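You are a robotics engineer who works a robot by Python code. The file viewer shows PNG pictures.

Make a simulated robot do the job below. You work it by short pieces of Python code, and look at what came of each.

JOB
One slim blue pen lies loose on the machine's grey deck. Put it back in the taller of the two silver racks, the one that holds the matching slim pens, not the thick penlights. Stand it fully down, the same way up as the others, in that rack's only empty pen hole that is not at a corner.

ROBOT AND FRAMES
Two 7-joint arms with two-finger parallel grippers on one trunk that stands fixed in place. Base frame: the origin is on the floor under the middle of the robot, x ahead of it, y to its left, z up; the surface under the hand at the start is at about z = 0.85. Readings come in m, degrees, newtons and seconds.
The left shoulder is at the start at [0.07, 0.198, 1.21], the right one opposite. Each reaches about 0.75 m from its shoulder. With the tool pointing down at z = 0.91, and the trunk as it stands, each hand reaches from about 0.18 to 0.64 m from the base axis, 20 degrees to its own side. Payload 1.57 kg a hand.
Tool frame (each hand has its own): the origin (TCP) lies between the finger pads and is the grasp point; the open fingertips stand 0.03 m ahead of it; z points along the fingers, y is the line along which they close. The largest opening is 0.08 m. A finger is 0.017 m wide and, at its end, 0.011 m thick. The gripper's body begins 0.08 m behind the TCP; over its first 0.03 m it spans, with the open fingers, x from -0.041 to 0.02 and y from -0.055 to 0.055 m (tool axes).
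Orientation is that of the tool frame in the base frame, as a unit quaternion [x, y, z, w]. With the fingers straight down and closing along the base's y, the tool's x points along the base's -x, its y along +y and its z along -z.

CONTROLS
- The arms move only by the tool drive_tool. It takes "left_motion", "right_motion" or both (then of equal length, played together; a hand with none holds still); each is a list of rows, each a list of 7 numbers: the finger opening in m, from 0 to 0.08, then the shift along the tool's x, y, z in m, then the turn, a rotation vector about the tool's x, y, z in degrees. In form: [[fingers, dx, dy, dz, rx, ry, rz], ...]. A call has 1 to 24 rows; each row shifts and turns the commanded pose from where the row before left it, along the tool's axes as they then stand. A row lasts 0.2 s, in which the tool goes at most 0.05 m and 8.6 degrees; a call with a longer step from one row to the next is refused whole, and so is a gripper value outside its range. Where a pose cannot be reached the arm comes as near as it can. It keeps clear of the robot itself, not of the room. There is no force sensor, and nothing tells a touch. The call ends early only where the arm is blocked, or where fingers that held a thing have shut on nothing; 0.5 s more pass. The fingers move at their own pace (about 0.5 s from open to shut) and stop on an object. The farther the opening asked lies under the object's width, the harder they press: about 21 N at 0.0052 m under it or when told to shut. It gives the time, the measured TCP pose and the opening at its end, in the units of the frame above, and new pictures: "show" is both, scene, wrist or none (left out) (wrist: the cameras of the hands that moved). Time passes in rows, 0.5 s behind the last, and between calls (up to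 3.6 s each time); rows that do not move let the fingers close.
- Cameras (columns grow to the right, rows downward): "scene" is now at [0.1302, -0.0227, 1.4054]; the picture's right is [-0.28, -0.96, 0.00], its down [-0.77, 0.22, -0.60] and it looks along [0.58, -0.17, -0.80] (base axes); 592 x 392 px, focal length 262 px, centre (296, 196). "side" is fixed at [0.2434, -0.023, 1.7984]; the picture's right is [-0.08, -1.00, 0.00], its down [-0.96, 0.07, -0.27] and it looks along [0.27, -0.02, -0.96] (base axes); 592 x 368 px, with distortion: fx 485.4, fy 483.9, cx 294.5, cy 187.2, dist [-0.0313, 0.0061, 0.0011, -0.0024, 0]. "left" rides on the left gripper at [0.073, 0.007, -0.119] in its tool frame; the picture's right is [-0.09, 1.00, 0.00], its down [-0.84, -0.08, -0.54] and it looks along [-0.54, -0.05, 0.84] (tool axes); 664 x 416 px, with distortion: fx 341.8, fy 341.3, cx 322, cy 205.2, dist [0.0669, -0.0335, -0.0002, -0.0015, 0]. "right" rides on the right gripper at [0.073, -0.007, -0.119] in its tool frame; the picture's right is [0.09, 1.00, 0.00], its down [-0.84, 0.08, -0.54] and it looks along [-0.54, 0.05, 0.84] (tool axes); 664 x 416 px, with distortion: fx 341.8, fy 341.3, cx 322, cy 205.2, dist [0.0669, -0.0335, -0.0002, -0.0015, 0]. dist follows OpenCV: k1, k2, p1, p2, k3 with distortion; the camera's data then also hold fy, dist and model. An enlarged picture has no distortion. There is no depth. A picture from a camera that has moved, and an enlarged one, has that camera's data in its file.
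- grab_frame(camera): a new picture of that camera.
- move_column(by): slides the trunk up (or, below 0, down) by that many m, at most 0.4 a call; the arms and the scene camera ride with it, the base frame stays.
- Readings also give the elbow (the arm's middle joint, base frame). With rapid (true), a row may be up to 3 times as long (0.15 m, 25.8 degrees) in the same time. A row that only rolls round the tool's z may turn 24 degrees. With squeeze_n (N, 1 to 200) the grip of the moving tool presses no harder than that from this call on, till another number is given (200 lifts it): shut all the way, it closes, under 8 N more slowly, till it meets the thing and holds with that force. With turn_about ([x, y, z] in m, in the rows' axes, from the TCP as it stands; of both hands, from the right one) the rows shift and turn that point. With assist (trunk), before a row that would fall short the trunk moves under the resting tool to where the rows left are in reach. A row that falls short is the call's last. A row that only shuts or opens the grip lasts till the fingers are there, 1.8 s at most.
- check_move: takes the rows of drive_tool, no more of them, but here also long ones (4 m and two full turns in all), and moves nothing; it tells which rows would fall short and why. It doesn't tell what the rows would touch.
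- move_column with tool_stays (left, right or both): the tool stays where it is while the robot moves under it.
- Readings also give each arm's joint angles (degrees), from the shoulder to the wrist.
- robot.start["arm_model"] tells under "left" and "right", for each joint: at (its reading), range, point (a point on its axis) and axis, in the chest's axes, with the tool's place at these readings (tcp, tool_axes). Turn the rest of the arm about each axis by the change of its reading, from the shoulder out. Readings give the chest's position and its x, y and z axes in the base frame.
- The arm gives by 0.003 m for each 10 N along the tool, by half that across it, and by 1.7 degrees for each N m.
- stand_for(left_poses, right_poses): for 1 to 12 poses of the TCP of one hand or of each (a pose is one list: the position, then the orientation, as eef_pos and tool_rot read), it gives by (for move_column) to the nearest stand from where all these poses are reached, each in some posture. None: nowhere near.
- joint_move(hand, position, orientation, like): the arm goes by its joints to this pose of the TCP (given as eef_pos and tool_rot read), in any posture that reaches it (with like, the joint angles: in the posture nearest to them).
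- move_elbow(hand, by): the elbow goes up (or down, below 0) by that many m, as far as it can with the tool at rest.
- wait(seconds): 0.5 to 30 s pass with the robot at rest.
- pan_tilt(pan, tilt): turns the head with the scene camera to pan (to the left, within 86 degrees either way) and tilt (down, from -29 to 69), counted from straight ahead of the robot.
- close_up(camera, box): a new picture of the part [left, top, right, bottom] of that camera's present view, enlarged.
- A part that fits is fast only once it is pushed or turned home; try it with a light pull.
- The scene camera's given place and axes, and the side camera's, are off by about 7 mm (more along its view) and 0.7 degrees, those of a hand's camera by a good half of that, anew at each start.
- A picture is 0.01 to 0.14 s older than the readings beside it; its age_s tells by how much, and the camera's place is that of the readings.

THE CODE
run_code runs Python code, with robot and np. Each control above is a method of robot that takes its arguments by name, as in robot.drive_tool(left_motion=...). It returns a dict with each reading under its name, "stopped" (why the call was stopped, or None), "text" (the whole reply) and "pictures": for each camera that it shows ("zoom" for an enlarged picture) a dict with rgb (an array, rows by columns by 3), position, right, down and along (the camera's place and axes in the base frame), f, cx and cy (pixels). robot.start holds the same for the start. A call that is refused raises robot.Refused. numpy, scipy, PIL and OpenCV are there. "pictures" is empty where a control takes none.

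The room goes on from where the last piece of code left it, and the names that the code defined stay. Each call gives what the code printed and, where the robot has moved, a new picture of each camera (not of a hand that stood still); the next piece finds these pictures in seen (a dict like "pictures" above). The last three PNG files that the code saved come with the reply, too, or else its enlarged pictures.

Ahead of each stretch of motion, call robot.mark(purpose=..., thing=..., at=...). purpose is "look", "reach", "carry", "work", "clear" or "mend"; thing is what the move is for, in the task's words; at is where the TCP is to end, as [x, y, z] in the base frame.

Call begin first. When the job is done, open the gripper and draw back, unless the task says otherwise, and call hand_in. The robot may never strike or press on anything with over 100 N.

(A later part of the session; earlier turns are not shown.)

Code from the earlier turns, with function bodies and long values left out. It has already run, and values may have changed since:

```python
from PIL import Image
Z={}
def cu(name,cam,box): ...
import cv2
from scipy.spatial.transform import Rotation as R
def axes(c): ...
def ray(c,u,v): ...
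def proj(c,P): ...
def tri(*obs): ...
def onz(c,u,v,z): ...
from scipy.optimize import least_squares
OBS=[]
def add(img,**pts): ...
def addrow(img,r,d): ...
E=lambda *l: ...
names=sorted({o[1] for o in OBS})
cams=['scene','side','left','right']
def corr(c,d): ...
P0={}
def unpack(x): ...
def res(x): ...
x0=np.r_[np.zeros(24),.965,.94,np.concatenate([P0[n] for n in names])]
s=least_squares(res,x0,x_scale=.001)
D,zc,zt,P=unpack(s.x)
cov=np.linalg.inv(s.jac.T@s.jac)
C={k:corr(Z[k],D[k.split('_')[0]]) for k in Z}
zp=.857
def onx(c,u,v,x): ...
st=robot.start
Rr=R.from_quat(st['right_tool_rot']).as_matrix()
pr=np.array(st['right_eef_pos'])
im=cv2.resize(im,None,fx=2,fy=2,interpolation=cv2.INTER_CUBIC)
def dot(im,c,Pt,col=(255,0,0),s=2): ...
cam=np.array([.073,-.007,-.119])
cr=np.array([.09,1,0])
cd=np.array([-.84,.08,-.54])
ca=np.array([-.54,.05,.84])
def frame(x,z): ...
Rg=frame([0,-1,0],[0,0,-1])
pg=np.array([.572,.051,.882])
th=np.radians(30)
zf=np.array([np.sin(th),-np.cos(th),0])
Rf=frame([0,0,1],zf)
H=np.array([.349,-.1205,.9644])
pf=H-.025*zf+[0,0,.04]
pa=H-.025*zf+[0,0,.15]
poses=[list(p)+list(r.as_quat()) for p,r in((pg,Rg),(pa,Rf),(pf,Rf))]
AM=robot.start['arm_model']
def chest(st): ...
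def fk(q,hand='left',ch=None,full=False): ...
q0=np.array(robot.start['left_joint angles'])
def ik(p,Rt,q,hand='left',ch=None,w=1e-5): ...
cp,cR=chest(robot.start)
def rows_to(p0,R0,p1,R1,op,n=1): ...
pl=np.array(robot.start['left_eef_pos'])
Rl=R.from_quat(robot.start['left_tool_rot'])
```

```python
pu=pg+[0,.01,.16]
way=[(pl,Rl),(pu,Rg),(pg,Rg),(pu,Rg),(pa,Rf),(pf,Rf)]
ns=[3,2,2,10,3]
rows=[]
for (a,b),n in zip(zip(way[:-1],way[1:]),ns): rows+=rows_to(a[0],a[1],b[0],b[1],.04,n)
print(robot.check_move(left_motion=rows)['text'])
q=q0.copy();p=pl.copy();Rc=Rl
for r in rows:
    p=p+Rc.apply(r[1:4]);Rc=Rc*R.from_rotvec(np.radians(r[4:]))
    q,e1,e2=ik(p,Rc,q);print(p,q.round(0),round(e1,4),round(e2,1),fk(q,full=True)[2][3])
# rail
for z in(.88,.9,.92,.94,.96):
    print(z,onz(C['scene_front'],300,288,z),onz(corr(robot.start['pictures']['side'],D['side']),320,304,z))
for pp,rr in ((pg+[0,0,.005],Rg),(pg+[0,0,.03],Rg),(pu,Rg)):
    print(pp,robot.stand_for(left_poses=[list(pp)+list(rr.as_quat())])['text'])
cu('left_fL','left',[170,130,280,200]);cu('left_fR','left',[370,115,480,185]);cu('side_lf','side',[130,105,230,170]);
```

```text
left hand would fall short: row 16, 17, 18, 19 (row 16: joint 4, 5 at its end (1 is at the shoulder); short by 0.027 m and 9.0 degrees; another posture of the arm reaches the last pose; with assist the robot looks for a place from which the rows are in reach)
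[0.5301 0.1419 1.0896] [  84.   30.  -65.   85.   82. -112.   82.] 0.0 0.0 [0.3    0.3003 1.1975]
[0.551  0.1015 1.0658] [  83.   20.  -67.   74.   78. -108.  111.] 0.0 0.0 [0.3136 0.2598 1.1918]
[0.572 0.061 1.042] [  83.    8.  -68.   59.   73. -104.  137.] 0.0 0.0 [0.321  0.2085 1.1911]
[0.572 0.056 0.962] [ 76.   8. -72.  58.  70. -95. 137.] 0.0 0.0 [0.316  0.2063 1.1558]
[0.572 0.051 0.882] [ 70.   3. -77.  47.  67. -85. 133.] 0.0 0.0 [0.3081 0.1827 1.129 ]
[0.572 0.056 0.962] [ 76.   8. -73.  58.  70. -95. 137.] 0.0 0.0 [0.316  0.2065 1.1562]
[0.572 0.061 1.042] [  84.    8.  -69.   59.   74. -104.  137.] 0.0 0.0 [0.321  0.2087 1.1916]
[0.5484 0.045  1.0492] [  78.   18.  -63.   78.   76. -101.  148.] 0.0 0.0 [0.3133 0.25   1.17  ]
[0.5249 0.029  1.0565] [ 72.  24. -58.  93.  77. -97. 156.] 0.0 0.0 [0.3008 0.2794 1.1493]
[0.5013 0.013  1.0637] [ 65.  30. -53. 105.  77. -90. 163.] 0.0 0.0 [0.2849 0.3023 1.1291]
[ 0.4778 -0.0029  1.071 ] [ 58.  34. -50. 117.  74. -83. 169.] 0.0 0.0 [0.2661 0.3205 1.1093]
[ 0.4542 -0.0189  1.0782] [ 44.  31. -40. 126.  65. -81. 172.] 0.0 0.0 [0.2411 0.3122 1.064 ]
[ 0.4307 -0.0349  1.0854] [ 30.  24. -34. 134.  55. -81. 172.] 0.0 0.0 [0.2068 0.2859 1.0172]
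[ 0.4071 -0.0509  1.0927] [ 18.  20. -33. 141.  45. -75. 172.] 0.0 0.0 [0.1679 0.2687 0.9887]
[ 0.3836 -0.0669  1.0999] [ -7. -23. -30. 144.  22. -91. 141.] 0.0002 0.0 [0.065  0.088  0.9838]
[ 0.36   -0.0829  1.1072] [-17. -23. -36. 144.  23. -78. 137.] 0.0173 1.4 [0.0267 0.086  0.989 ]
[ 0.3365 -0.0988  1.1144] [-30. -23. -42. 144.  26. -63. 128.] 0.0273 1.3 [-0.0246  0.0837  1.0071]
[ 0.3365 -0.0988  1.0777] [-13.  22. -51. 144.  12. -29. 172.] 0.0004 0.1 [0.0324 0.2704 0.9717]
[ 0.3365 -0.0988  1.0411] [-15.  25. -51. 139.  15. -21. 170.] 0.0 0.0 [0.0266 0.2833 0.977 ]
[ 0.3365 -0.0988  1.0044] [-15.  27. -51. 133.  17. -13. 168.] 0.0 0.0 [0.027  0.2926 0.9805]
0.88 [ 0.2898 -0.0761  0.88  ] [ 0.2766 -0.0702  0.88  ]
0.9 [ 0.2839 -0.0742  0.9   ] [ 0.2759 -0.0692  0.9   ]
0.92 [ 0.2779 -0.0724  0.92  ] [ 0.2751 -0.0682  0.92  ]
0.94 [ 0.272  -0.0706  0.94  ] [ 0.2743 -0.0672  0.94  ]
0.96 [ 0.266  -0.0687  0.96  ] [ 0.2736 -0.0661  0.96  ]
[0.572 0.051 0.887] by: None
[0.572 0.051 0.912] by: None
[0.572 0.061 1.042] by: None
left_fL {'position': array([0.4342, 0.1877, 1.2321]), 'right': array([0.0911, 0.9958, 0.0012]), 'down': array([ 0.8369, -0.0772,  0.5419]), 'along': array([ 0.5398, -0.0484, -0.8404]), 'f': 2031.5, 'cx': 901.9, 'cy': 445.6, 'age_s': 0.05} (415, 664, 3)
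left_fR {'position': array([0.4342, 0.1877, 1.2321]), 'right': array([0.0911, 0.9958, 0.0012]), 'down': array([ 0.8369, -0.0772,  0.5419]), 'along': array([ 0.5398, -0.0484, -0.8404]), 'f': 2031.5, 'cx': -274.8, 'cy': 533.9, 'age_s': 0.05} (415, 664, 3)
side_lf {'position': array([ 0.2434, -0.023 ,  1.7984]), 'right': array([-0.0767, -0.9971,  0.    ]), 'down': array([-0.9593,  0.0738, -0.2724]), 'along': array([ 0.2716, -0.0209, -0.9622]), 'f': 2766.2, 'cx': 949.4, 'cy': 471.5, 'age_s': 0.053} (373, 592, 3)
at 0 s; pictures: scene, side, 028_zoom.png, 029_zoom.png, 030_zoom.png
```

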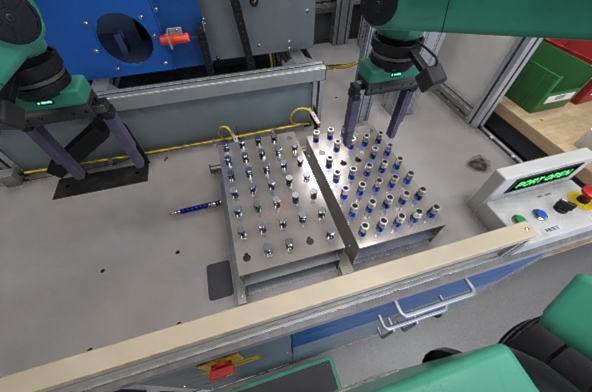

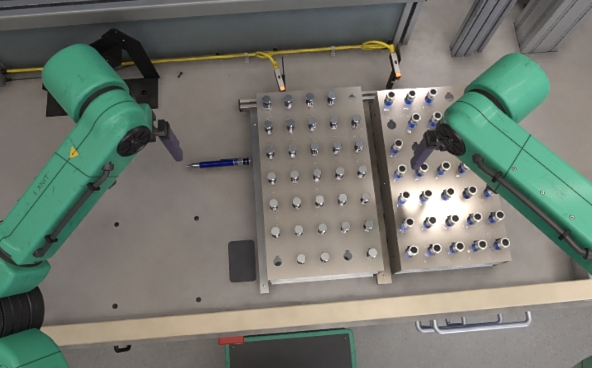

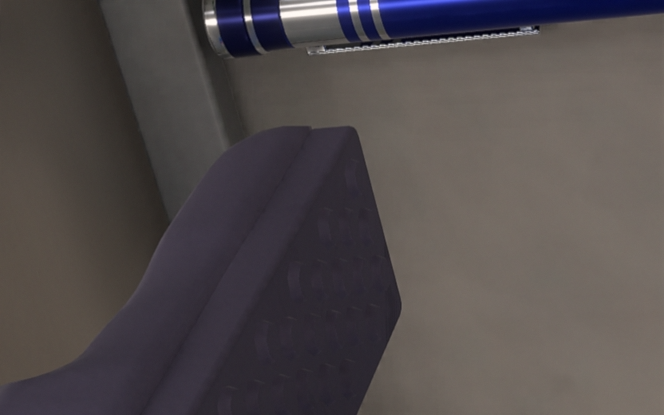

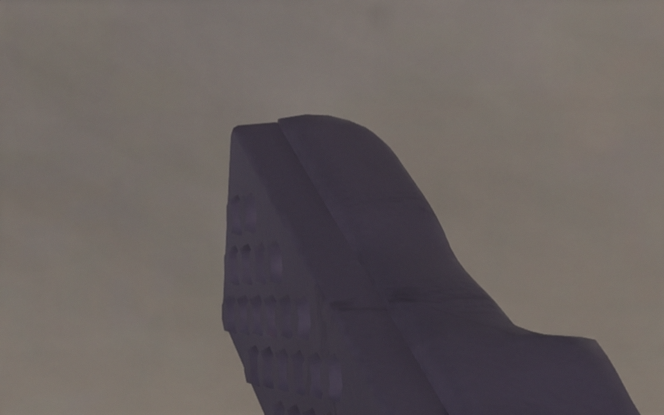

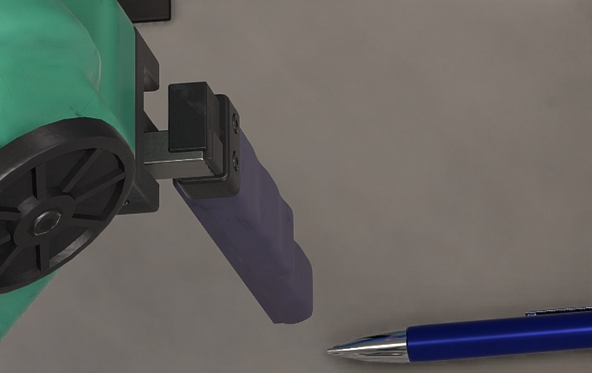

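```python
for dz in(.11,.15):
    ch=(cp+[0,0,dz],cR)
    q=np.array([70,3,-77,47,67,-85,133.])
    p=pg+[0,0,dz];Rc=Rg
    rows=rows_to(p,Rg,pa,Rf,.04,12)+rows_to(pa,Rf,pf,Rf,.04,3)
    print(dz)
    for r in rows:
        p=p+Rc.apply(r[1:4]);Rc=Rc*R.from_rotvec(np.radians(r[4:]))
        q,e1,e2=ik(p,Rc,q,ch=ch);print(p,q.round(0),round(e1,4),round(e2,1),fk(q,ch=ch,full=True)[2][3])
# finger tip corners in tool frame from left camera
def tool_cam(c,st,hand='left'):
    Rt=R.from_quat(st[hand+'_tool_rot']).as_matrix();p=np.array(st[hand+'_eef_pos'])
    c2=dict(c);c2['position']=Rt.T@(np.array(c['position'])-p)
    c2['right'],c2['down'],c2['along']=(Rt.T@axes(c)).T
    return c2
def ony(c,u,v,y):
    o,d=ray(c,u,v);return (o+d*(y-o[1])/d[1])
for dd in (np.zeros(6),D['left']):
    cL=tool_cam(corr(Z['left_fL'],dd),robot.start);cRr=tool_cam(corr(Z['left_fR'],dd),robot.start)
    print(cL['position'],ony(cL,356,126,-.04),ony(cL,402,314,-.04),ony(cRr,232,127,.04),ony(cRr,222,328,.04))
```

```text
0.11
[0.5524 0.0385 1.0022] [ 65.  14. -73.  68.  67. -84. 142.] 0.0 0.0 [0.2998 0.2329 1.2223]
[0.5327 0.026  1.0124] [ 60.  21. -69.  83.  66. -80. 149.] 0.0 0.0 [0.2859 0.2656 1.2087]
[0.5131 0.0135 1.0226] [ 55.  27. -66.  94.  65. -76. 154.] 0.0 0.0 [0.2693 0.2907 1.1963]
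[0.4935 0.0011 1.0328] [ 50.  32. -63. 104.  64. -70. 159.] 0.0 0.0 [0.2507 0.3109 1.1849]
[ 0.4739 -0.0114  1.043 ] [ 44.  36. -61. 112.  61. -63. 163.] 0.0 0.0 [0.2305 0.327  1.1743]
[ 0.4542 -0.0239  1.0532] [ 38.  40. -59. 120.  56. -56. 167.] 0.0 0.0 [0.2089 0.3391 1.1637]
[ 0.4346 -0.0364  1.0634] [ 30.  42. -57. 125.  50. -49. 171.] 0.0 0.0 [0.1857 0.3467 1.1523]
[ 0.415  -0.0489  1.0736] [ 19.  40. -53. 130.  42. -43. 172.] 0.0 0.0 [0.1547 0.3429 1.1317]
[ 0.3954 -0.0614  1.0838] [  9.  38. -50. 133.  35. -37. 172.] 0.0 0.0 [0.1212 0.3339 1.1138]
[ 0.3757 -0.0739  1.094 ] [ -0.  34. -49. 134.  27. -30. 172.] 0.0 0.0 [0.0881 0.3222 1.1014]
[ 0.3561 -0.0864  1.1042] [ -9.  30. -49. 134.  22. -22. 169.] 0.0 0.0 [0.0547 0.3068 1.0932]
[ 0.3365 -0.0988  1.1144] [-15.  27. -51. 134.  19. -14. 166.] 0.0 0.0 [0.0252 0.2911 1.0902]
[ 0.3365 -0.0988  1.0777] [-14.  28. -53. 127.  21.  -6. 164.] 0.0 0.0 [0.0312 0.298  1.092 ]
[ 0.3365 -0.0988  1.0411] [-11.  29. -56. 119.  23.   1. 163.] 0.0 0.0 [0.0408 0.3014 1.0921]
[ 0.3365 -0.0988  1.0044] [ -8.  30. -60. 111.  24.   9. 163.] 0.0 0.0 [0.0528 0.3007 1.0905]
0.15
[0.5524 0.0385 1.0389] [ 65.  14. -73.  68.  67. -83. 142.] 0.0 0.0 [0.2994 0.2322 1.2612]
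[0.5327 0.026  1.0457] [ 60.  21. -69.  82.  66. -80. 148.] 0.0 0.0 [0.2851 0.2646 1.2465]
[0.5131 0.0135 1.0526] [ 55.  27. -66.  93.  65. -75. 153.] 0.0 0.0 [0.2678 0.2896 1.2332]
[0.4935 0.0011 1.0595] [ 49.  32. -64. 103.  63. -68. 158.] 0.0 0.0 [0.2484 0.3096 1.221 ]
[ 0.4739 -0.0114  1.0663] [ 43.  36. -62. 111.  60. -61. 162.] 0.0 0.0 [0.2273 0.3256 1.2096]
[ 0.4542 -0.0239  1.0732] [ 36.  39. -60. 117.  55. -54. 165.] 0.0 0.0 [0.2047 0.3374 1.1986]
[ 0.4346 -0.0364  1.0801] [ 28.  41. -59. 122.  48. -46. 169.] 0.0 0.0 [0.1803 0.3444 1.1868]
[ 0.415  -0.0489  1.0869] [ 20.  41. -57. 126.  41. -38. 171.] 0.0 0.0 [0.153  0.3453 1.1728]
[ 0.3954 -0.0614  1.0938] [ 10.  39. -54. 128.  33. -31. 172.] 0.0 0.0 [0.1213 0.3387 1.1571]
[ 0.3757 -0.0739  1.1007] [  0.  36. -52. 129.  27. -23. 171.] 0.0 0.0 [0.0883 0.327  1.1442]
[ 0.3561 -0.0864  1.1075] [ -8.  32. -52. 128.  23. -15. 168.] 0.0 0.0 [0.0571 0.3125 1.1359]
[ 0.3365 -0.0988  1.1144] [-14.  29. -53. 126.  21.  -5. 164.] 0.0 0.0 [0.0321 0.2986 1.1321]
[ 0.3365 -0.0988  1.0777] [-11.  30. -56. 119.  23.   2. 164.] 0.0 0.0 [0.0418 0.3014 1.132 ]
[ 0.3365 -0.0988  1.0411] [ -8.  29. -60. 110.  24.  10. 163.] 0.0 0.0 [0.0538 0.3002 1.1302]
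[ 0.3365 -0.0988  1.0044] [ -4.  28. -64. 101.  25.  17. 164.] 0.0 0.0 [0.0667 0.2941 1.1271]
[ 0.0751  0.0053 -0.1185] [ 0.0177 -0.04    0.0194] [ 0.0021 -0.04    0.0189] [0.0113 0.04   0.0341] [-0.0068  0.04    0.0343]
[ 0.0721  0.0068 -0.122 ] [ 0.0118 -0.04    0.0195] [-0.0043 -0.04    0.019 ] [0.0097 0.04   0.0245] [-0.0075  0.04    0.0243]
at 0 s; pictures: none, as the robot has not moved
```

```python
def pose(st,hand='left'): return np.array(st[hand+'_eef_pos']),R.from_quat(st[hand+'_tool_rot'])
def ease(n,k=2):
    w=np.array([min(i+1,n-i,k+1) for i in range(n)],float);return np.cumsum(w)/w.sum()
def rows_from(p0,R0,seq):
    out=[];pp,Rp=p0,R0
    for op,p,Rn in seq:
        out.append([float(a) for a in [op]+list(Rp.inv().apply(p-pp))+list(np.degrees((Rp.inv()*Rn).as_rotvec()))]);pp,Rp=p,Rn
    return out
def line(p0,R0,p1,R1,o0,o1,n,k=2):
    rv=(R0.inv()*R1).as_rotvec()
    return [(o0+(o1-o0)*s,p0+(p1-p0)*s,R0*R.from_rotvec(rv*s)) for s in ease(n,k)]
ST={'s0':robot.start}
p1=np.array([.572,.054,1.01])
seq=line(pl,Rl,p1,Rg,.08,.036,13)
# keep high until near the place
seq=[(o,np.r_[p[:2],pl[2]+(p1[2]-pl[2])*s**2],r) for (o,p,r),s in zip(seq,ease(13))]
rows=rows_from(pl,Rl,seq)
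print(robot.check_move(left_motion=rows)['text'])
robot.mark(purpose='reach',thing='slim blue pen',at=[.572,.051,.88])
st=robot.drive_tool(left_motion=rows,show='both');ST['s1']=st
print(st['text'])
```

```text
every row is in reach
t: 3.7
left_eef_pos: [0.5707, 0.0531, 1.0135]
left_tool_rot: [-0.707, 0.707, 0.001, 0.001]
left_opening: 0.0369
left_joint angles: [88.9, 11.3, -85.0, 62.1, 86.6, -93.8, 140.6]
left_elbow: [0.3199, 0.2217, 1.2067]
right_eef_pos: [0.4711, -0.2721, 1.1035]
right_tool_rot: [0.0, 1.0, 0.001, -0.001]
right_opening: 0.0801
right_joint angles: [-33.2, 133.0, 38.0, 102.5, 123.7, -79.7, 35.2]
right_elbow: [0.1885, -0.3683, 1.353]
left joints allow a turn about the tool's z of: [310.0, -30.0]
trunk travel left (down, up): [-0.783, 0.157]
chest position: [0.0035, 0.0005, 1.2093]
chest axes: [[1.0, 0.0, -0.0031], [0.0, 1.0, 0.0007], [0.0031, -0.0007, 1.0]]
head pan, tilt: [-16.4, 52.8]
at 4 s; pictures: scene, left, side
```

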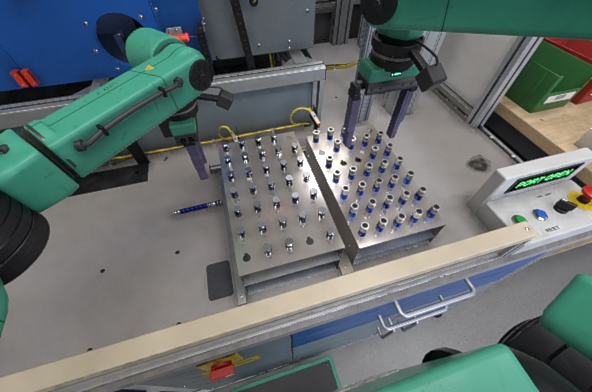

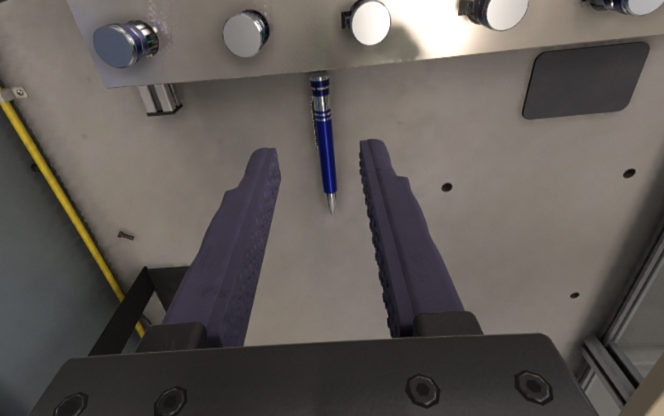

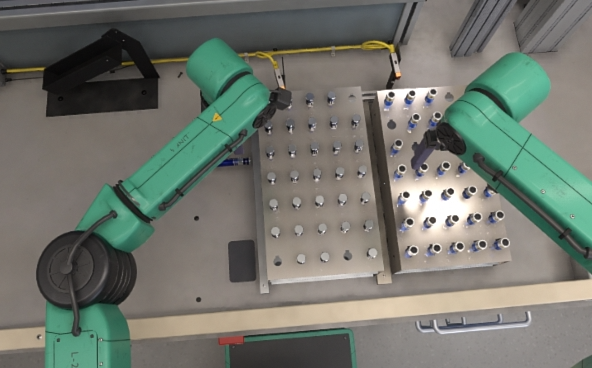

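```python
Z['left_1']=st['pictures']['left'];Z['left_0']=robot.start['pictures']['left']
print({a:b for a,b in Z['left_1'].items() if a!='rgb'})
for k in ST:
    a,b=fk(np.array(ST[k]['left_joint angles']),ch=chest(ST[k]));print(k,a,ST[k]['left_eef_pos'],b.as_quat())
cu('left_1pen','left',[220,60,440,220])
cu('scene_1hand','scene',[130,70,280,225])
cu('left_1caps','left',[80,0,400,120]);
```

```text
{'position': array([ 0.5638, -0.0215,  1.1315]), 'right': array([-0.9957,  0.0931,  0.0018]), 'down': array([0.0789, 0.8338, 0.5464]), 'along': array([ 0.0494,  0.5442, -0.8375]), 'f': 341.8, 'cx': 322.0, 'cy': 205.2, 'fy': 341.3, 'dist': array([ 0.0669, -0.0335, -0.0002, -0.0015,  0.    ]), 'model': 'radial', 'age_s': 0.045}
s0 [0.5058 0.1832 1.1156] [0.5091, 0.1824, 1.1134] [-0.0002  1.      0.0002  0.0009]
s1 [0.5671 0.0557 1.0143] [0.5707, 0.0531, 1.0135] [-0.7069  0.7073  0.0007  0.0019]
left_1pen {'position': array([ 0.5638, -0.0215,  1.1315]), 'right': array([-0.9957,  0.0931,  0.0018]), 'down': array([0.0789, 0.8338, 0.5464]), 'along': array([ 0.0494,  0.5442, -0.8375]), 'f': 893.8, 'cx': 311.0, 'cy': 376.0, 'age_s': 0.045} (415, 664, 3)
scene_1hand {'position': array([ 0.1305, -0.0234,  1.4052]), 'right': array([-0.282 , -0.9594,  0.0002]), 'down': array([-0.766 ,  0.225 , -0.6021]), 'along': array([ 0.5776, -0.1699, -0.7984]), 'f': 663.0, 'cx': 526.1, 'cy': 318.7, 'age_s': 0.034} (392, 592, 3)
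left_1caps {'position': array([ 0.5638, -0.0215,  1.1315]), 'right': array([-0.9957,  0.0931,  0.0018]), 'down': array([0.0789, 0.8338, 0.5464]), 'along': array([ 0.0494,  0.5442, -0.8375]), 'f': 725.9, 'cx': 499.2, 'cy': 445.6, 'age_s': 0.045} (415, 664, 3)
at 4 s; pictures: 035_zoom.png, 036_zoom.png, 037_zoom.png
```

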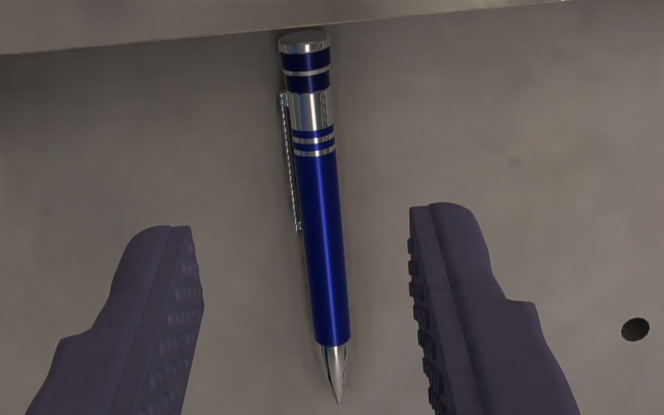

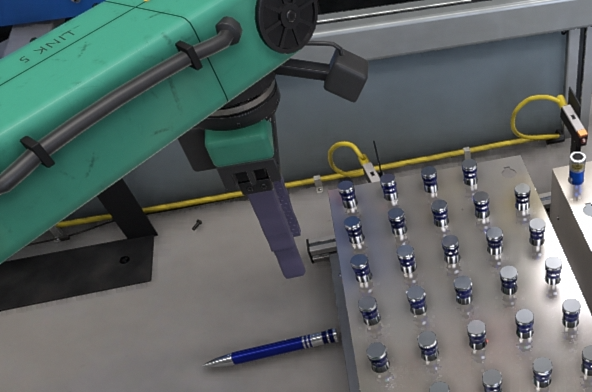

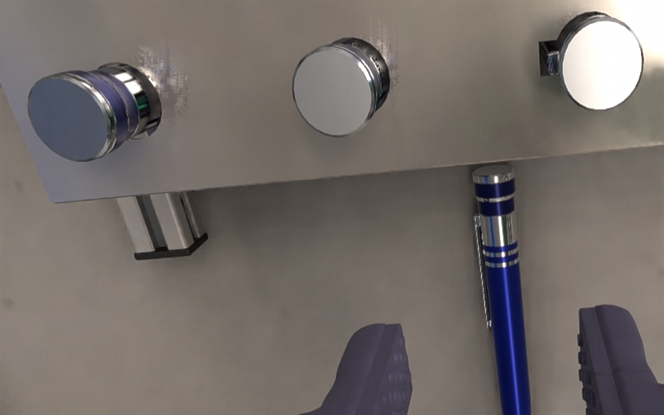

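```python
cu('left_1fing','left',[235,120,415,215])
cu('scene_1hand2','scene',[150,75,250,185])
cu('left_1right','left',[420,20,664,320]);
```

```text
left_1fing {'position': array([ 0.5638, -0.0215,  1.1315]), 'right': array([-0.9957,  0.0931,  0.0018]), 'down': array([0.0789, 0.8338, 0.5464]), 'along': array([ 0.0494,  0.5442, -0.8375]), 'f': 1266.5, 'cx': 320.6, 'cy': 346.7, 'age_s': 0.045} (415, 664, 3)
scene_1hand2 {'position': array([ 0.1305, -0.0234,  1.4052]), 'right': array([-0.282 , -0.9594,  0.0002]), 'down': array([-0.766 ,  0.225 , -0.6021]), 'along': array([ 0.5776, -0.1699, -0.7984]), 'f': 934.3, 'cx': 638.1, 'cy': 431.2, 'age_s': 0.034} (392, 592, 3)
left_1right {'position': array([ 0.5638, -0.0215,  1.1315]), 'right': array([-0.9957,  0.0931,  0.0018]), 'down': array([0.0789, 0.8338, 0.5464]), 'along': array([ 0.0494,  0.5442, -0.8375]), 'f': 479.7, 'cx': 192.6, 'cy': 255.3, 'age_s': 0.045} (415, 664, 3)
at 4 s; pictures: 038_zoom.png, 039_zoom.png, 040_zoom.png
```

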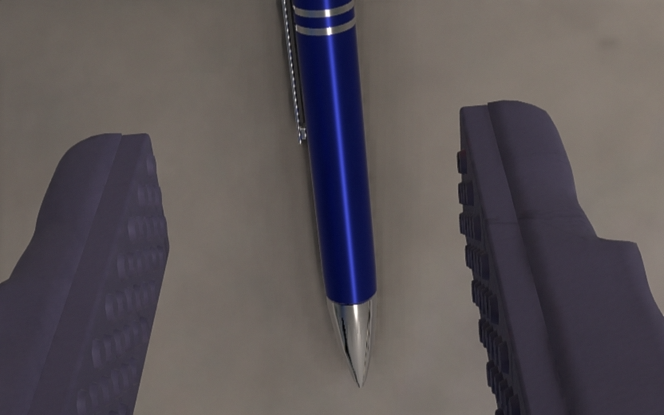

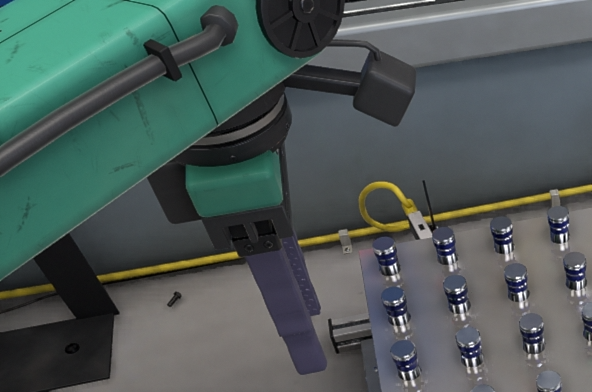

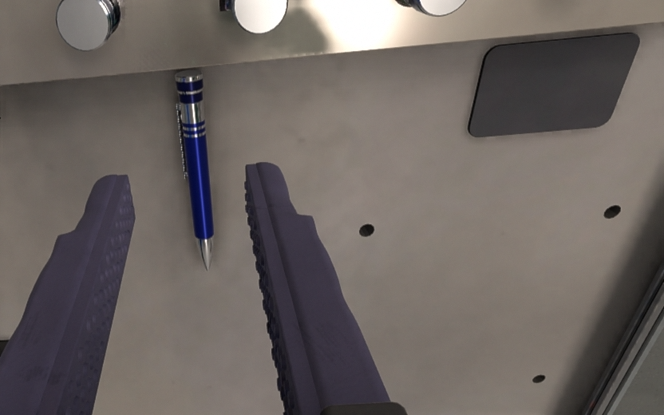

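```python
add('left_1caps',cap60=(68,118),cap50=(333,92),cap40=(603,64),tFL=(54,202))
add('left_1fing',ptip=(361,387))
add('left_1pen',deck1=(636,329),pend=(303.5,36))
add('left_1right',deck2=(612,212),deck3=(539,379))
Z['side_0']=robot.start['pictures']['side'];Z['scene_0']=robot.start['pictures']['scene']
add('side_0',deck2=(198,299.5),deck3=(115,306))
add('left_pen',pend=(69,220.5))
IMST={k:('s1' if k.split('_')[1].startswith('1') else 's0') for k in Z}
# finger corner observations: img, hand, sx, sy, uv, sigma
FO=[('left_fL','left',1,-1,(356,126),2),('left_fL','left',-1,-1,(402,314),3),('left_fR','left',1,1,(232,127),2),
    ('left_1fing','left',1,-1,(149,134),1.5),('left_1fing','left',-1,-1,(169,248),2),('left_1fing','left',1,1,(460,107),1.5),
    ('scene_rhand','right',-1,-1,(270,342.5),1.5),('scene_rhand','right',1,-1,(281,357.5),1.5),
    ('scene_lhand','left',-1,1,(210,322),1.5),('scene_lhand','left',1,1,(204,340),1.5),('side_lf','left',1,-1,(274,323),2)]
def run_ba(extra=None):
    global names,D,P,zc,zt,DS,FG,C
    names=sorted({o[1] for o in OBS})
    keys=sorted({(IMST[o[0]],o[0].split('_')[0]) for o in OBS+FO if not o[0].startswith('side')}|{(IMST[o[0]],o[1]) for o in FO})
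    Pi={}
    for n in names:
        o=[o for o in OBS if o[1]==n][0]
        Pi[n]=P[n] if n in P else onz(Z[o[0]],*o[2],0.985 if n.startswith('cap') else 0.964 if n[0] in 'ht' else 0.853)
    nk=len(keys)
    def unp(x):
        return {c:x[6*i:6*i+6] for i,c in enumerate(cams)},x[24],x[25],x[26:29],{k:x[29+6*i:35+6*i] for i,k in enumerate(keys)},{n:x[29+6*nk+3*i:32+6*nk+3*i] for i,n in enumerate(names)}
    def getc(k,D,DS):
        cn=k.split('_')[0];c=corr(Z[k],D[cn]);ds=DS.get((IMST[k],cn))
        if ds is not None:
            A=R.from_rotvec(ds[3:]).as_matrix()
            o=np.array(ST[IMST[k]][cn+'_eef_pos']) if cn in('left','right') else c['position']
            c['position']=o+A@(c['position']-o)+ds[:3];c['right'],c['down'],c['along']=(A@axes(c)).T
        return c
    imgs={o[0] for o in OBS+FO}
    def res(x):
        D,zc,zt,FG,DS,P=unp(x);r=[]
        C={k:getc(k,D,DS) for k in imgs}
        for img,n,uv in OBS: r+=list((proj(C[img],P[n])[0]-uv)/1.0)
        for img,h,sx,sy,uv,sg in FO:
            s_=ST[IMST[img]];p,Rt=pose(s_,h);ds=DS[(IMST[img],h)]
            X=p+ds[:3]+(R.from_rotvec(ds[3:])*Rt).apply([sx*FG[0],sy*(s_[h+'_opening']/2+FG[1]),FG[2]])
            r+=list((proj(C[img],X)[0]-uv)/sg)
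        for c in cams:
            s=1 if c in('scene','side') else .55
            r+=list(D[c][:3]/(np.array([.004,.004,.006])*s))+list(D[c][3:]/np.radians(.45*s))
        for k in keys: r+=list(DS[k][:3]/.001)+list(DS[k][3:]/np.radians(.12))
        r+=list((FG-[.008,.001,.029])/[.0005,.0007,.003])
        for n in names:
            if n.startswith('cap'): r.append((P[n][2]-zc)/.0003)
            elif n[0] in 'ht': r.append((P[n][2]-zt)/.0002)
            elif n.startswith('deck'): r.append((P[n][2]-P['deck1'][2])/.0003)
        r.append((P['ptip'][2]-P['deck1'][2]-.0065)/.001);r.append((P['pend'][2]-P['deck1'][2]-.0073)/.0005)
        return np.array(r)
    x0=np.r_[np.concatenate([D[c] for c in cams]),zc,zt,.008,.001,.029,np.zeros(6*nk),np.concatenate([Pi[n] for n in names])]
    s=least_squares(res,x0,x_scale=.001,max_nfev=12)
    D,zc,zt,FG,DS,P=unp(s.x)
    C={k:getc(k,D,DS) for k in Z if k in IMST}
    n=2*len(OBS)
    print('rms',np.sqrt(np.mean(s.fun[:n]**2)),'zc',zc,'zt',zt,'FG',FG,'finger res',s.fun[n:n+2*len(FO)].round(1))
    for i,o in enumerate(OBS):
        if np.abs(s.fun[2*i:2*i+2]).max()>2: print('  big',o,s.fun[2*i:2*i+2])
    for c in cams: print(c,D[c][:3],np.degrees(D[c][3:]))
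    for k in keys: print(k,DS[k][:3],np.degrees(DS[k][3:]))
    for n in names:
        if not n.startswith('cap') or n in('cap40','cap50','cap02','cap04'): print(n,P[n])
run_ba()
p,Rt=pose(ST['s1']);p=p+DS[('s1','left')][:3]
for nm,uv,ty in [('camlow',(396,125),.019),('camlow2',(354,112),.019),('camtop',(415,68),-.005),('motor',(168,223),.017),('motor',(168,223),.0),('green',(201,217),.04),('green',(283,204),.04),('rail',(215,253),.04),('rail',(292,236),.04),('fing',(303,373),.029),('fing',(326,369),.029)]:
    X=onx(C['scene_1hand2'],*uv,p[0]-ty);print(nm,Rt.inv().apply(X-p))
```

```text
rms 0.5535627126038662 zc 0.9856834387339014 zt 0.9655970928906111 FG [0.0083 0.0008 0.0265] finger res [ 3.8  1.5  2.8 -0.3  4.2  1.9 -4.7 -2.2 -2.9 -0.2 -4.9 -1.7 -0.8 -0.2
  0.2  0.6 -0.5 -0.2  0.4 -0.4 -0.3 -0.5]
  big ('left_caps', 'h64', array([ 28., 376.])) [ 0.1617 -2.5261]
scene [ 0.0034 -0.0057  0.002 ] [ 0.436  -0.0099 -0.1329]
side [-0.001  -0.0003  0.0089] [-0.0004 -0.1113  0.1926]
left [0.0025 0.0043 0.0015] [-0.3132 -0.1134 -0.2387]
right [ 0.0027 -0.0035  0.0023] [-0.1429 -0.2067 -0.1908]
('s0', 'left') [-0.0003 -0.0003  0.0008] [-0.108  -0.0107  0.0885]
('s0', 'right') [-0.0006 -0.0002 -0.    ] [-0.0864 -0.0649 -0.0008]
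('s0', 'scene') [ 0.0002 -0.0003  0.0002] [-0.0137 -0.0283  0.008 ]
('s1', 'left') [ 0.0006  0.0007 -0.0008] [ 0.0257 -0.1085 -0.094 ]
cap02 [ 0.3506 -0.0795  0.9858]
cap04 [ 0.3503 -0.1588  0.9857]
cap40 [0.5455 0.     0.9857]
cap50 [0.5944 0.0001 0.9857]
deck1 [0.4622 0.1563 0.855 ]
deck2 [0.3052 0.1569 0.855 ]
deck3 [0.305  0.3141 0.855 ]
h00 [0.3505 0.0005 0.9656]
h03 [ 0.3501 -0.119   0.9656]
h64 [ 0.6431 -0.1593  0.9656]
pend [0.571  0.0436 0.8625]
ptip [0.5703 0.1754 0.8611]
tFL [0.6667 0.0186 0.9656]
tFR [ 0.6661 -0.1781  0.9656]
tNL [0.3207 0.0188 0.9656]
tNR [ 0.3206 -0.1773  0.9656]
camlow [ 0.0796  0.019  -0.1206]
camlow2 [ 0.0616  0.019  -0.1312]
camtop [ 0.0949 -0.005  -0.1347]
motor [-0.0411  0.017  -0.0853]
motor [-0.046   0.     -0.0728]
green [-0.0193  0.04   -0.1024]
green [ 0.0186  0.04   -0.1018]
rail [-0.0205  0.04   -0.0802]
rail [ 0.0173  0.04   -0.0821]
fing [-0.0064  0.029   0.0268]
fing [0.0069 0.029  0.0274]
at 4 s; pictures: none, as the robot has not moved
```

```python
LC={'s0':Z['left_0'],'s1':Z['left_1']}
RAW={k:dict(v) for k,v in ST.items()}
def refresh():
    global TCp,TCR
    tc=[tool_cam(LC[k],RAW[k]) for k in LC]
    TCp=np.mean([c['position'] for c in tc],0);TCR=R.from_matrix([axes(c) for c in tc]).mean()
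    for k in LC:
        Rt=R.from_matrix(axes(LC[k]))*TCR.inv()
        ST[k]=dict(RAW[k]);ST[k]['left_tool_rot']=Rt.as_quat();ST[k]['left_eef_pos']=LC[k]['position']-Rt.apply(TCp)
        print(k,ST[k]['left_eef_pos'],RAW[k]['left_eef_pos'],ST[k]['left_tool_rot'])
refresh()
run_ba()
```

```text
s0 [0.5086 0.1817 1.1136] [0.5091, 0.1824, 1.1134] [ 0.0005 -1.      0.      0.0011]
s1 [0.57   0.0536 1.0134] [0.5707, 0.0531, 1.0135] [ 0.7068 -0.7075 -0.0011 -0.0011]
rms 0.5461392640550032 zc 0.9858756321779327 zt 0.965864074633736 FG [0.0083 0.0009 0.0268] finger res [-0.5  0.2  0.2 -1.2  0.2 -0.2  0.1 -0.3  0.5  0.9  0.   0.4 -0.9 -0.1
  0.1  0.7 -0.4 -0.   0.5 -0.2  0.1 -0.4]
  big ('left_caps', 'h64', array([ 28., 376.])) [ 0.397  -2.6143]
scene [ 0.0036 -0.0056  0.0019] [ 0.4465  0.0016 -0.1256]
side [-0.0003  0.0002  0.0088] [ 0.0252 -0.137   0.2184]
left [0.0028 0.0042 0.0011] [-0.293  -0.2642 -0.2422]
right [ 0.0027 -0.0036  0.0022] [-0.1417 -0.2154 -0.1808]
('s0', 'left') [0.     0.     0.0008] [-0.0524 -0.0126  0.0812]
('s0', 'right') [-0.0006 -0.0004  0.0002] [-0.0901 -0.0657 -0.004 ]
('s0', 'scene') [ 0.0002 -0.0003  0.0002] [-0.0142 -0.0289  0.0071]
('s1', 'left') [ 0.0003  0.0007 -0.0009] [ 0.0201 -0.0652 -0.0703]
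cap02 [ 0.3504 -0.0797  0.9859]
cap04 [ 0.35   -0.159   0.9859]
cap40 [ 0.5453 -0.0003  0.9859]
cap50 [ 0.5942 -0.0002  0.9859]
deck1 [0.4622 0.1562 0.8547]
deck2 [0.3053 0.1567 0.8547]
deck3 [0.3053 0.3139 0.8548]
h00 [0.3503 0.0002 0.9659]
h03 [ 0.3499 -0.1192  0.9659]
h64 [ 0.6428 -0.1597  0.9659]
pend [0.5709 0.0433 0.8623]
ptip [0.5704 0.1752 0.8608]
tFL [0.6665 0.0182 0.9659]
tFR [ 0.6658 -0.1784  0.9658]
tNL [0.3205 0.0185 0.9659]
tNR [ 0.3204 -0.1775  0.9658]
at 4 s; pictures: none, as the robot has not moved
```

```python
zd=P['deck1'][2]
for z in(zd,zd+.003,zd+.006,zd+.009):
    print(z,onz(C['side_pen'],457,220,z),onz(C['left_fL'],228,130,z),onz(C['scene_pen'],470,220,z))
print('flange bottom',onz(C['left_fL'],247,130,zd))
for nm,uv in dict(capA=(66,191),capB=(72,250),neckA=(121,189),neckB=(129,243),clipT=(146,246),clipE=(322,230),barA=(196,182),barB=(203,235)).items():
    print(nm,onz(C['left_pen'],*uv,zd+.0072))
print('clip top',tri((C['left_pen'],148,246),(C['left_1pen'],283,97)))
print('clip end',tri((C['left_pen'],320,230),(C['left_1pen'],298,229)))
for uv in[(279,46),(330,42),(291,140),(335,137),(315,342),(350,340)]: print(onz(C['left_1pen'],*uv,zd+.0072))
cu('left_1clip','left',[285,65,355,155]);IMST['left_1clip']='s1'
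```

```text
0.8547455666332359 [0.5569 0.0394 0.8547] [0.5972 0.0364 0.8547] [0.551  0.042  0.8547]
0.8577455666332359 [0.5559 0.0392 0.8577] [0.596  0.0376 0.8577] [0.5487 0.0416 0.8577]
0.8607455666332359 [0.5549 0.039  0.8607] [0.5947 0.0388 0.8607] [0.5465 0.0413 0.8607]
0.8637455666332359 [0.5539 0.0388 0.8637] [0.5935 0.0401 0.8637] [0.5442 0.0409 0.8637]
flange bottom [0.5976 0.0403 0.8547]
capA [0.5636 0.0444 0.8619]
capB [0.5788 0.0417 0.8619]
neckA [0.5643 0.058  0.8619]
neckB [0.5782 0.0564 0.8619]
clipT [0.5794 0.0605 0.8619]
clipE [0.579  0.1051 0.8619]
barA [0.5641 0.0767 0.8619]
barB [0.5777 0.0754 0.8619]
clip top (array([0.5791, 0.0606, 0.8615]), [0.0005, 0.0005])
clip end (array([0.579 , 0.1042, 0.8606]), [0.0005, 0.0005])
[0.5782 0.0455 0.8619]
[0.5633 0.0458 0.8619]
[0.5776 0.0736 0.8619]
[0.5641 0.0739 0.8619]
[0.5769 0.1468 0.8619]
[0.5645 0.1471 0.8619]
left_1clip {'position': array([ 0.5638, -0.0215,  1.1315]), 'right': array([-0.9957,  0.0931,  0.0018]), 'down': array([0.0789, 0.8338, 0.5464]), 'along': array([ 0.0494,  0.5442, -0.8375]), 'f': 1597.5, 'cx': 341.2, 'cy': 649.2, 'age_s': 0.045} (415, 664, 3)
at 4 s; pictures: 041_zoom.png
```

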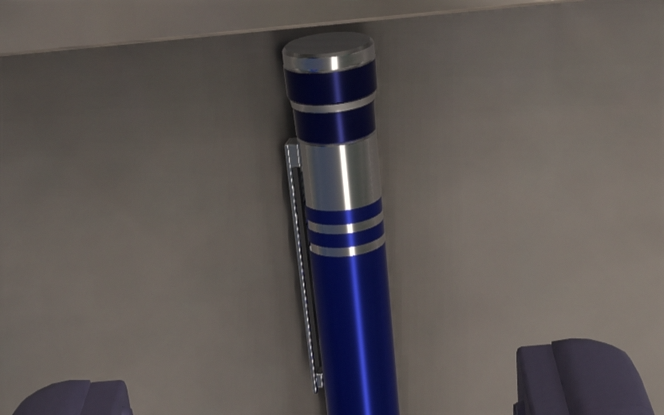

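```python
def rec(k,st):
    RAW[k]=dict(st);LC[k]=st['pictures']['left'];refresh()
pc,Rc=pose(ST['s1']);pc=pc+DS[('s1','left')][:3]
rows=rows_from(pc,Rc,line(pc,Rc,np.array([.5708,.0503,.905]),Rg,.036,.036,6))
st=robot.drive_tool(left_motion=rows,show='both');print(st['text']);rec('s2',st)
def cuk(name,cam,box,k):
    cu(name,cam,box);IMST[name]=k
cuk('scene_2','scene',[165,160,265,226],'s2')
cuk('left_2','left',[230,110,420,416],'s2')
```

```text
t: 5.3
left_eef_pos: [0.5704, 0.0506, 0.903]
left_tool_rot: [-0.707, 0.708, -0.001, -0.002]
left_opening: 0.0369
left_joint angles: [78.6, 8.2, -90.6, 55.9, 82.0, -81.6, 138.2]
left_elbow: [0.3171, 0.2051, 1.1592]
right_eef_pos: [0.4712, -0.2722, 1.1035]
right_tool_rot: [0.0, 1.0, 0.001, -0.001]
right_opening: 0.0801
right_joint angles: [-33.2, 133.0, 38.0, 102.5, 123.6, -79.7, 35.2]
right_elbow: [0.1885, -0.3683, 1.353]
left joints allow a turn about the tool's z of: [310.0, -30.0]
trunk travel left (down, up): [-0.783, 0.157]
chest position: [0.0036, 0.0003, 1.2093]
chest axes: [[1.0, 0.0, -0.0032], [0.0, 1.0, 0.0009], [0.0032, -0.0009, 1.0]]
head pan, tilt: [-16.4, 52.8]
s0 [0.5088 0.1809 1.1129] [0.5091, 0.1824, 1.1134] [ 0.0006 -1.     -0.0002  0.0009]
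s1 [0.5708 0.0538 1.0127] [0.5707, 0.0531, 1.0135] [ 0.7068 -0.7074 -0.0015 -0.0011]
s2 [0.5688 0.0502 0.9043] [0.5704, 0.0506, 0.903] [ 0.7065 -0.7077  0.0017  0.002 ]
scene_2 {'position': array([ 0.1305, -0.0235,  1.4052]), 'right': array([-0.282 , -0.9594,  0.0001]), 'down': array([-0.766 ,  0.2251, -0.6021]), 'along': array([ 0.5777, -0.1698, -0.7984]), 'f': 1552.1, 'cx': 775.5, 'cy': 213.8, 'age_s': 0.03} (392, 592, 3)
left_2 {'position': array([ 0.5617, -0.0237,  1.0242]), 'right': array([-0.9956,  0.0936, -0.0004]), 'down': array([0.0786, 0.8387, 0.5388]), 'along': array([ 0.0508,  0.5363, -0.8424]), 'f': 469.8, 'cx': 327.7, 'cy': 130.3, 'age_s': 0.034} (415, 664, 3)
at 6 s; pictures: scene, left, side, 043_zoom.png, 044_zoom.png
```

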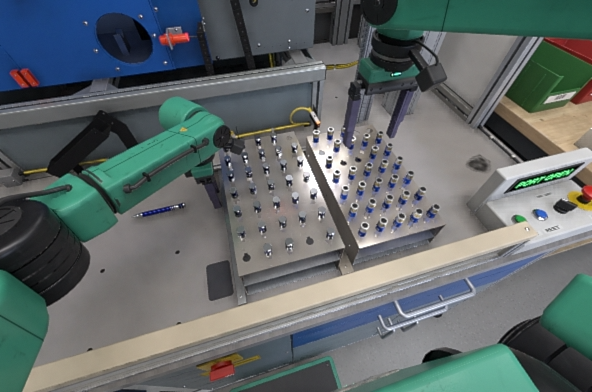

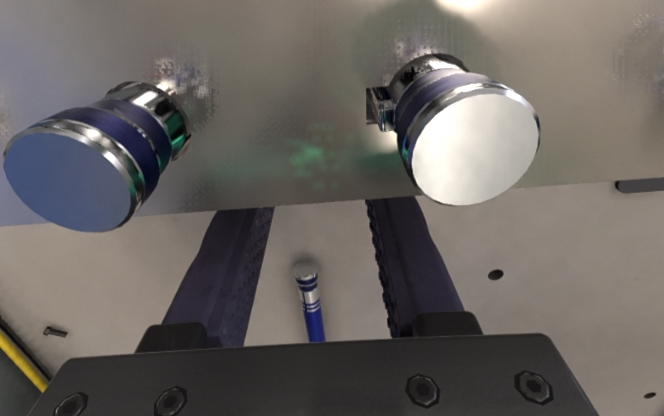

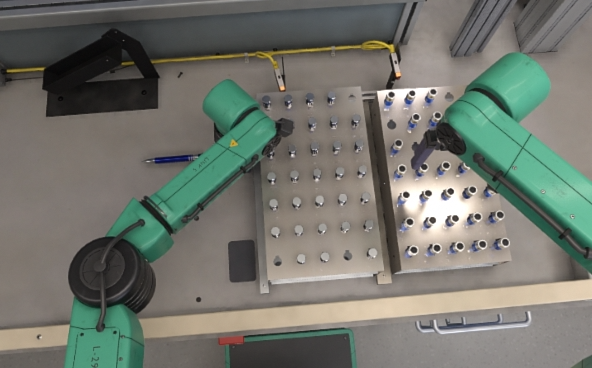

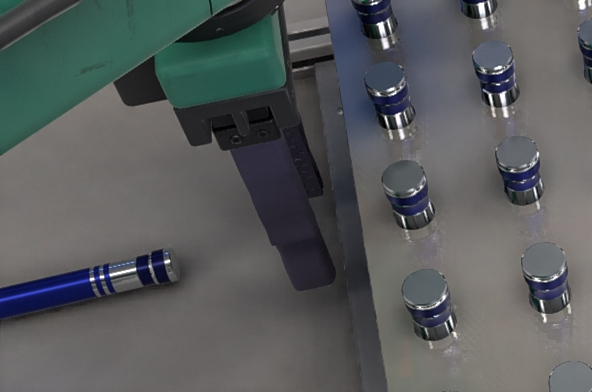

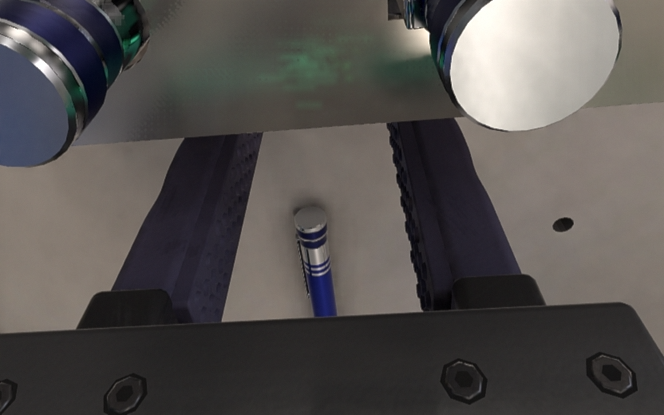

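```python
cuk('scene_2pen','scene',[122,185,202,238],'s2')
cuk('side_2pen','side',[125,128,225,191],'s2')
cuk('left_2pen','left',[270,252,350,348],'s2')
```

```text
scene_2pen {'position': array([ 0.1305, -0.0235,  1.4052]), 'right': array([-0.282 , -0.9594,  0.0001]), 'down': array([-0.7661,  0.2251, -0.6021]), 'along': array([ 0.5776, -0.1698, -0.7984]), 'f': 1939.1, 'cx': 1287.1, 'cy': 81.4, 'age_s': 0.051} (392, 592, 3)
side_2pen {'position': array([ 0.2434, -0.023 ,  1.7984]), 'right': array([-0.0767, -0.9971,  0.    ]), 'down': array([-0.9593,  0.0738, -0.2724]), 'along': array([ 0.2716, -0.0209, -0.9622]), 'f': 2856.7, 'cx': 1000.1, 'cy': 350.7, 'age_s': 0.032} (373, 592, 3)
left_2pen {'position': array([ 0.5618, -0.0238,  1.0243]), 'right': array([-0.9956,  0.0936, -0.0005]), 'down': array([0.0785, 0.8388, 0.5388]), 'along': array([ 0.0509,  0.5363, -0.8424]), 'f': 1496.8, 'cx': 384.0, 'cy': -204.8, 'age_s': 0.029} (415, 664, 3)
at 6 s; pictures: 046_zoom.png, 047_zoom.png, 048_zoom.png
```

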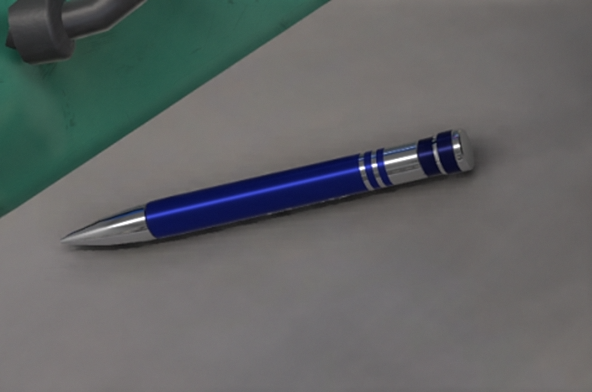

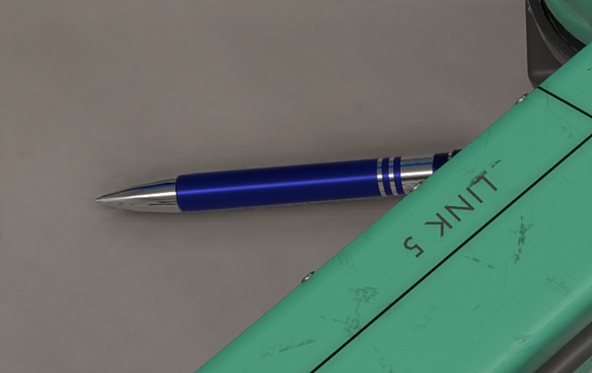

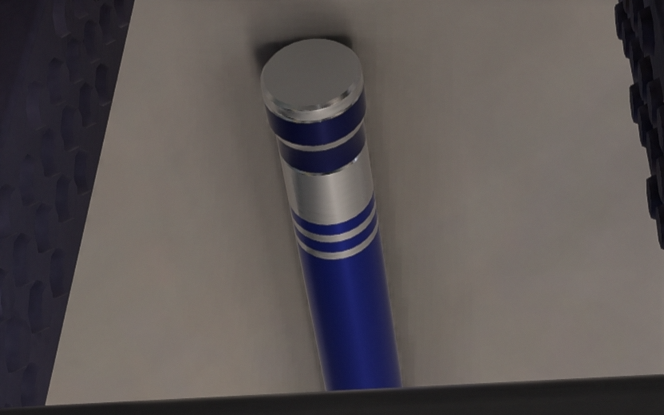

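```python
ims=[]
for i in range(4):
    r=robot.close_up(camera='left',box=[270,252,350,348]);z=r['pictures']['zoom'];print(r.get('t'),r['text'][:100])
    ims.append(z['rgb'][:,200:460])
Z['left_2penb']=z;IMST['left_2penb']='s2'
Image.fromarray(np.hstack([Z['left_2pen']['rgb'][:,200:460]]+ims)).save('b.png')
```

```text
None 4.38 times; it has an f, cx and cy of its own
None 4.38 times; it has an f, cx and cy of its own
None 4.38 times; it has an f, cx and cy of its own
None 4.38 times; it has an f, cx and cy of its own
at 6 s; pictures: b.png
```

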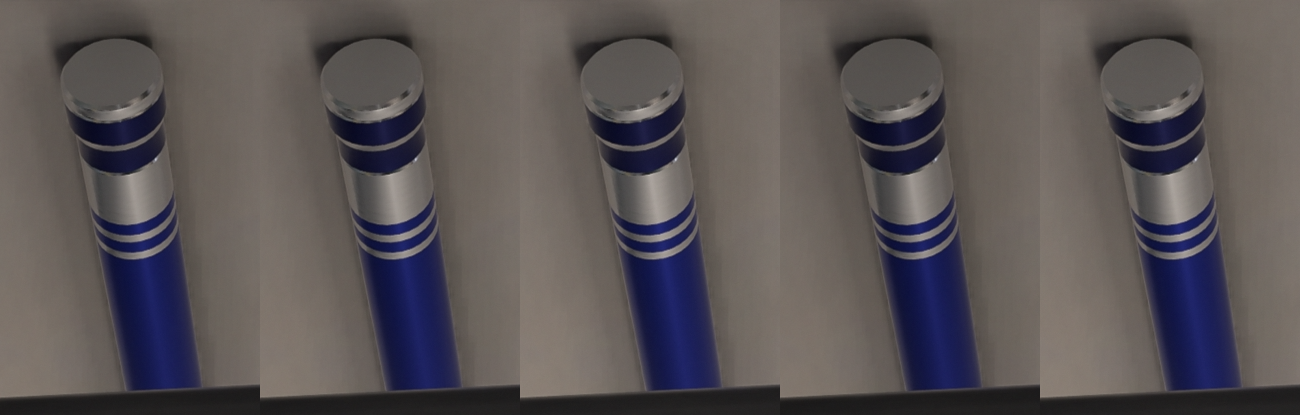

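```python
r=robot.wait(seconds=1.0);print(r['t'])
cuk('left_2penc','left',[270,252,350,348],'s2')
cuk('scene_2penc','scene',[122,185,202,238],'s2')
cuk('side_2penc','side',[125,128,225,191],'s2')
Image.fromarray(np.hstack([Z['left_2pen']['rgb'][:,160:500],Z['left_2penc']['rgb'][:,160:500]])).save('b.png')
Image.fromarray(np.vstack([Z['scene_2pen']['rgb'][100:300],Z['scene_2penc']['rgb'][100:300],Z['side_2pen']['rgb'][100:260],Z['side_2penc']['rgb'][100:260]])).save('c.png')
```

```text
6.8
left_2penc {'position': array([ 0.5618, -0.0237,  1.0243]), 'right': array([-0.9956,  0.0934, -0.0005]), 'down': array([0.0784, 0.8387, 0.5388]), 'along': array([ 0.0508,  0.5364, -0.8424]), 'f': 1496.8, 'cx': 384.0, 'cy': -204.8, 'age_s': 0.033} (415, 664, 3)
scene_2penc {'position': array([ 0.1305, -0.0235,  1.4052]), 'right': array([-0.282 , -0.9594,  0.0001]), 'down': array([-0.766 ,  0.2251, -0.6021]), 'along': array([ 0.5776, -0.1698, -0.7984]), 'f': 1939.1, 'cx': 1287.1, 'cy': 81.4, 'age_s': 0.056} (392, 592, 3)
side_2penc {'position': array([ 0.2434, -0.023 ,  1.7984]), 'right': array([-0.0767, -0.9971,  0.    ]), 'down': array([-0.9593,  0.0738, -0.2724]), 'along': array([ 0.2716, -0.0209, -0.9622]), 'f': 2856.7, 'cx': 1000.1, 'cy': 350.7, 'age_s': 0.036} (373, 592, 3)
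at 7 s; pictures: scene, side, b.png, c.png
```

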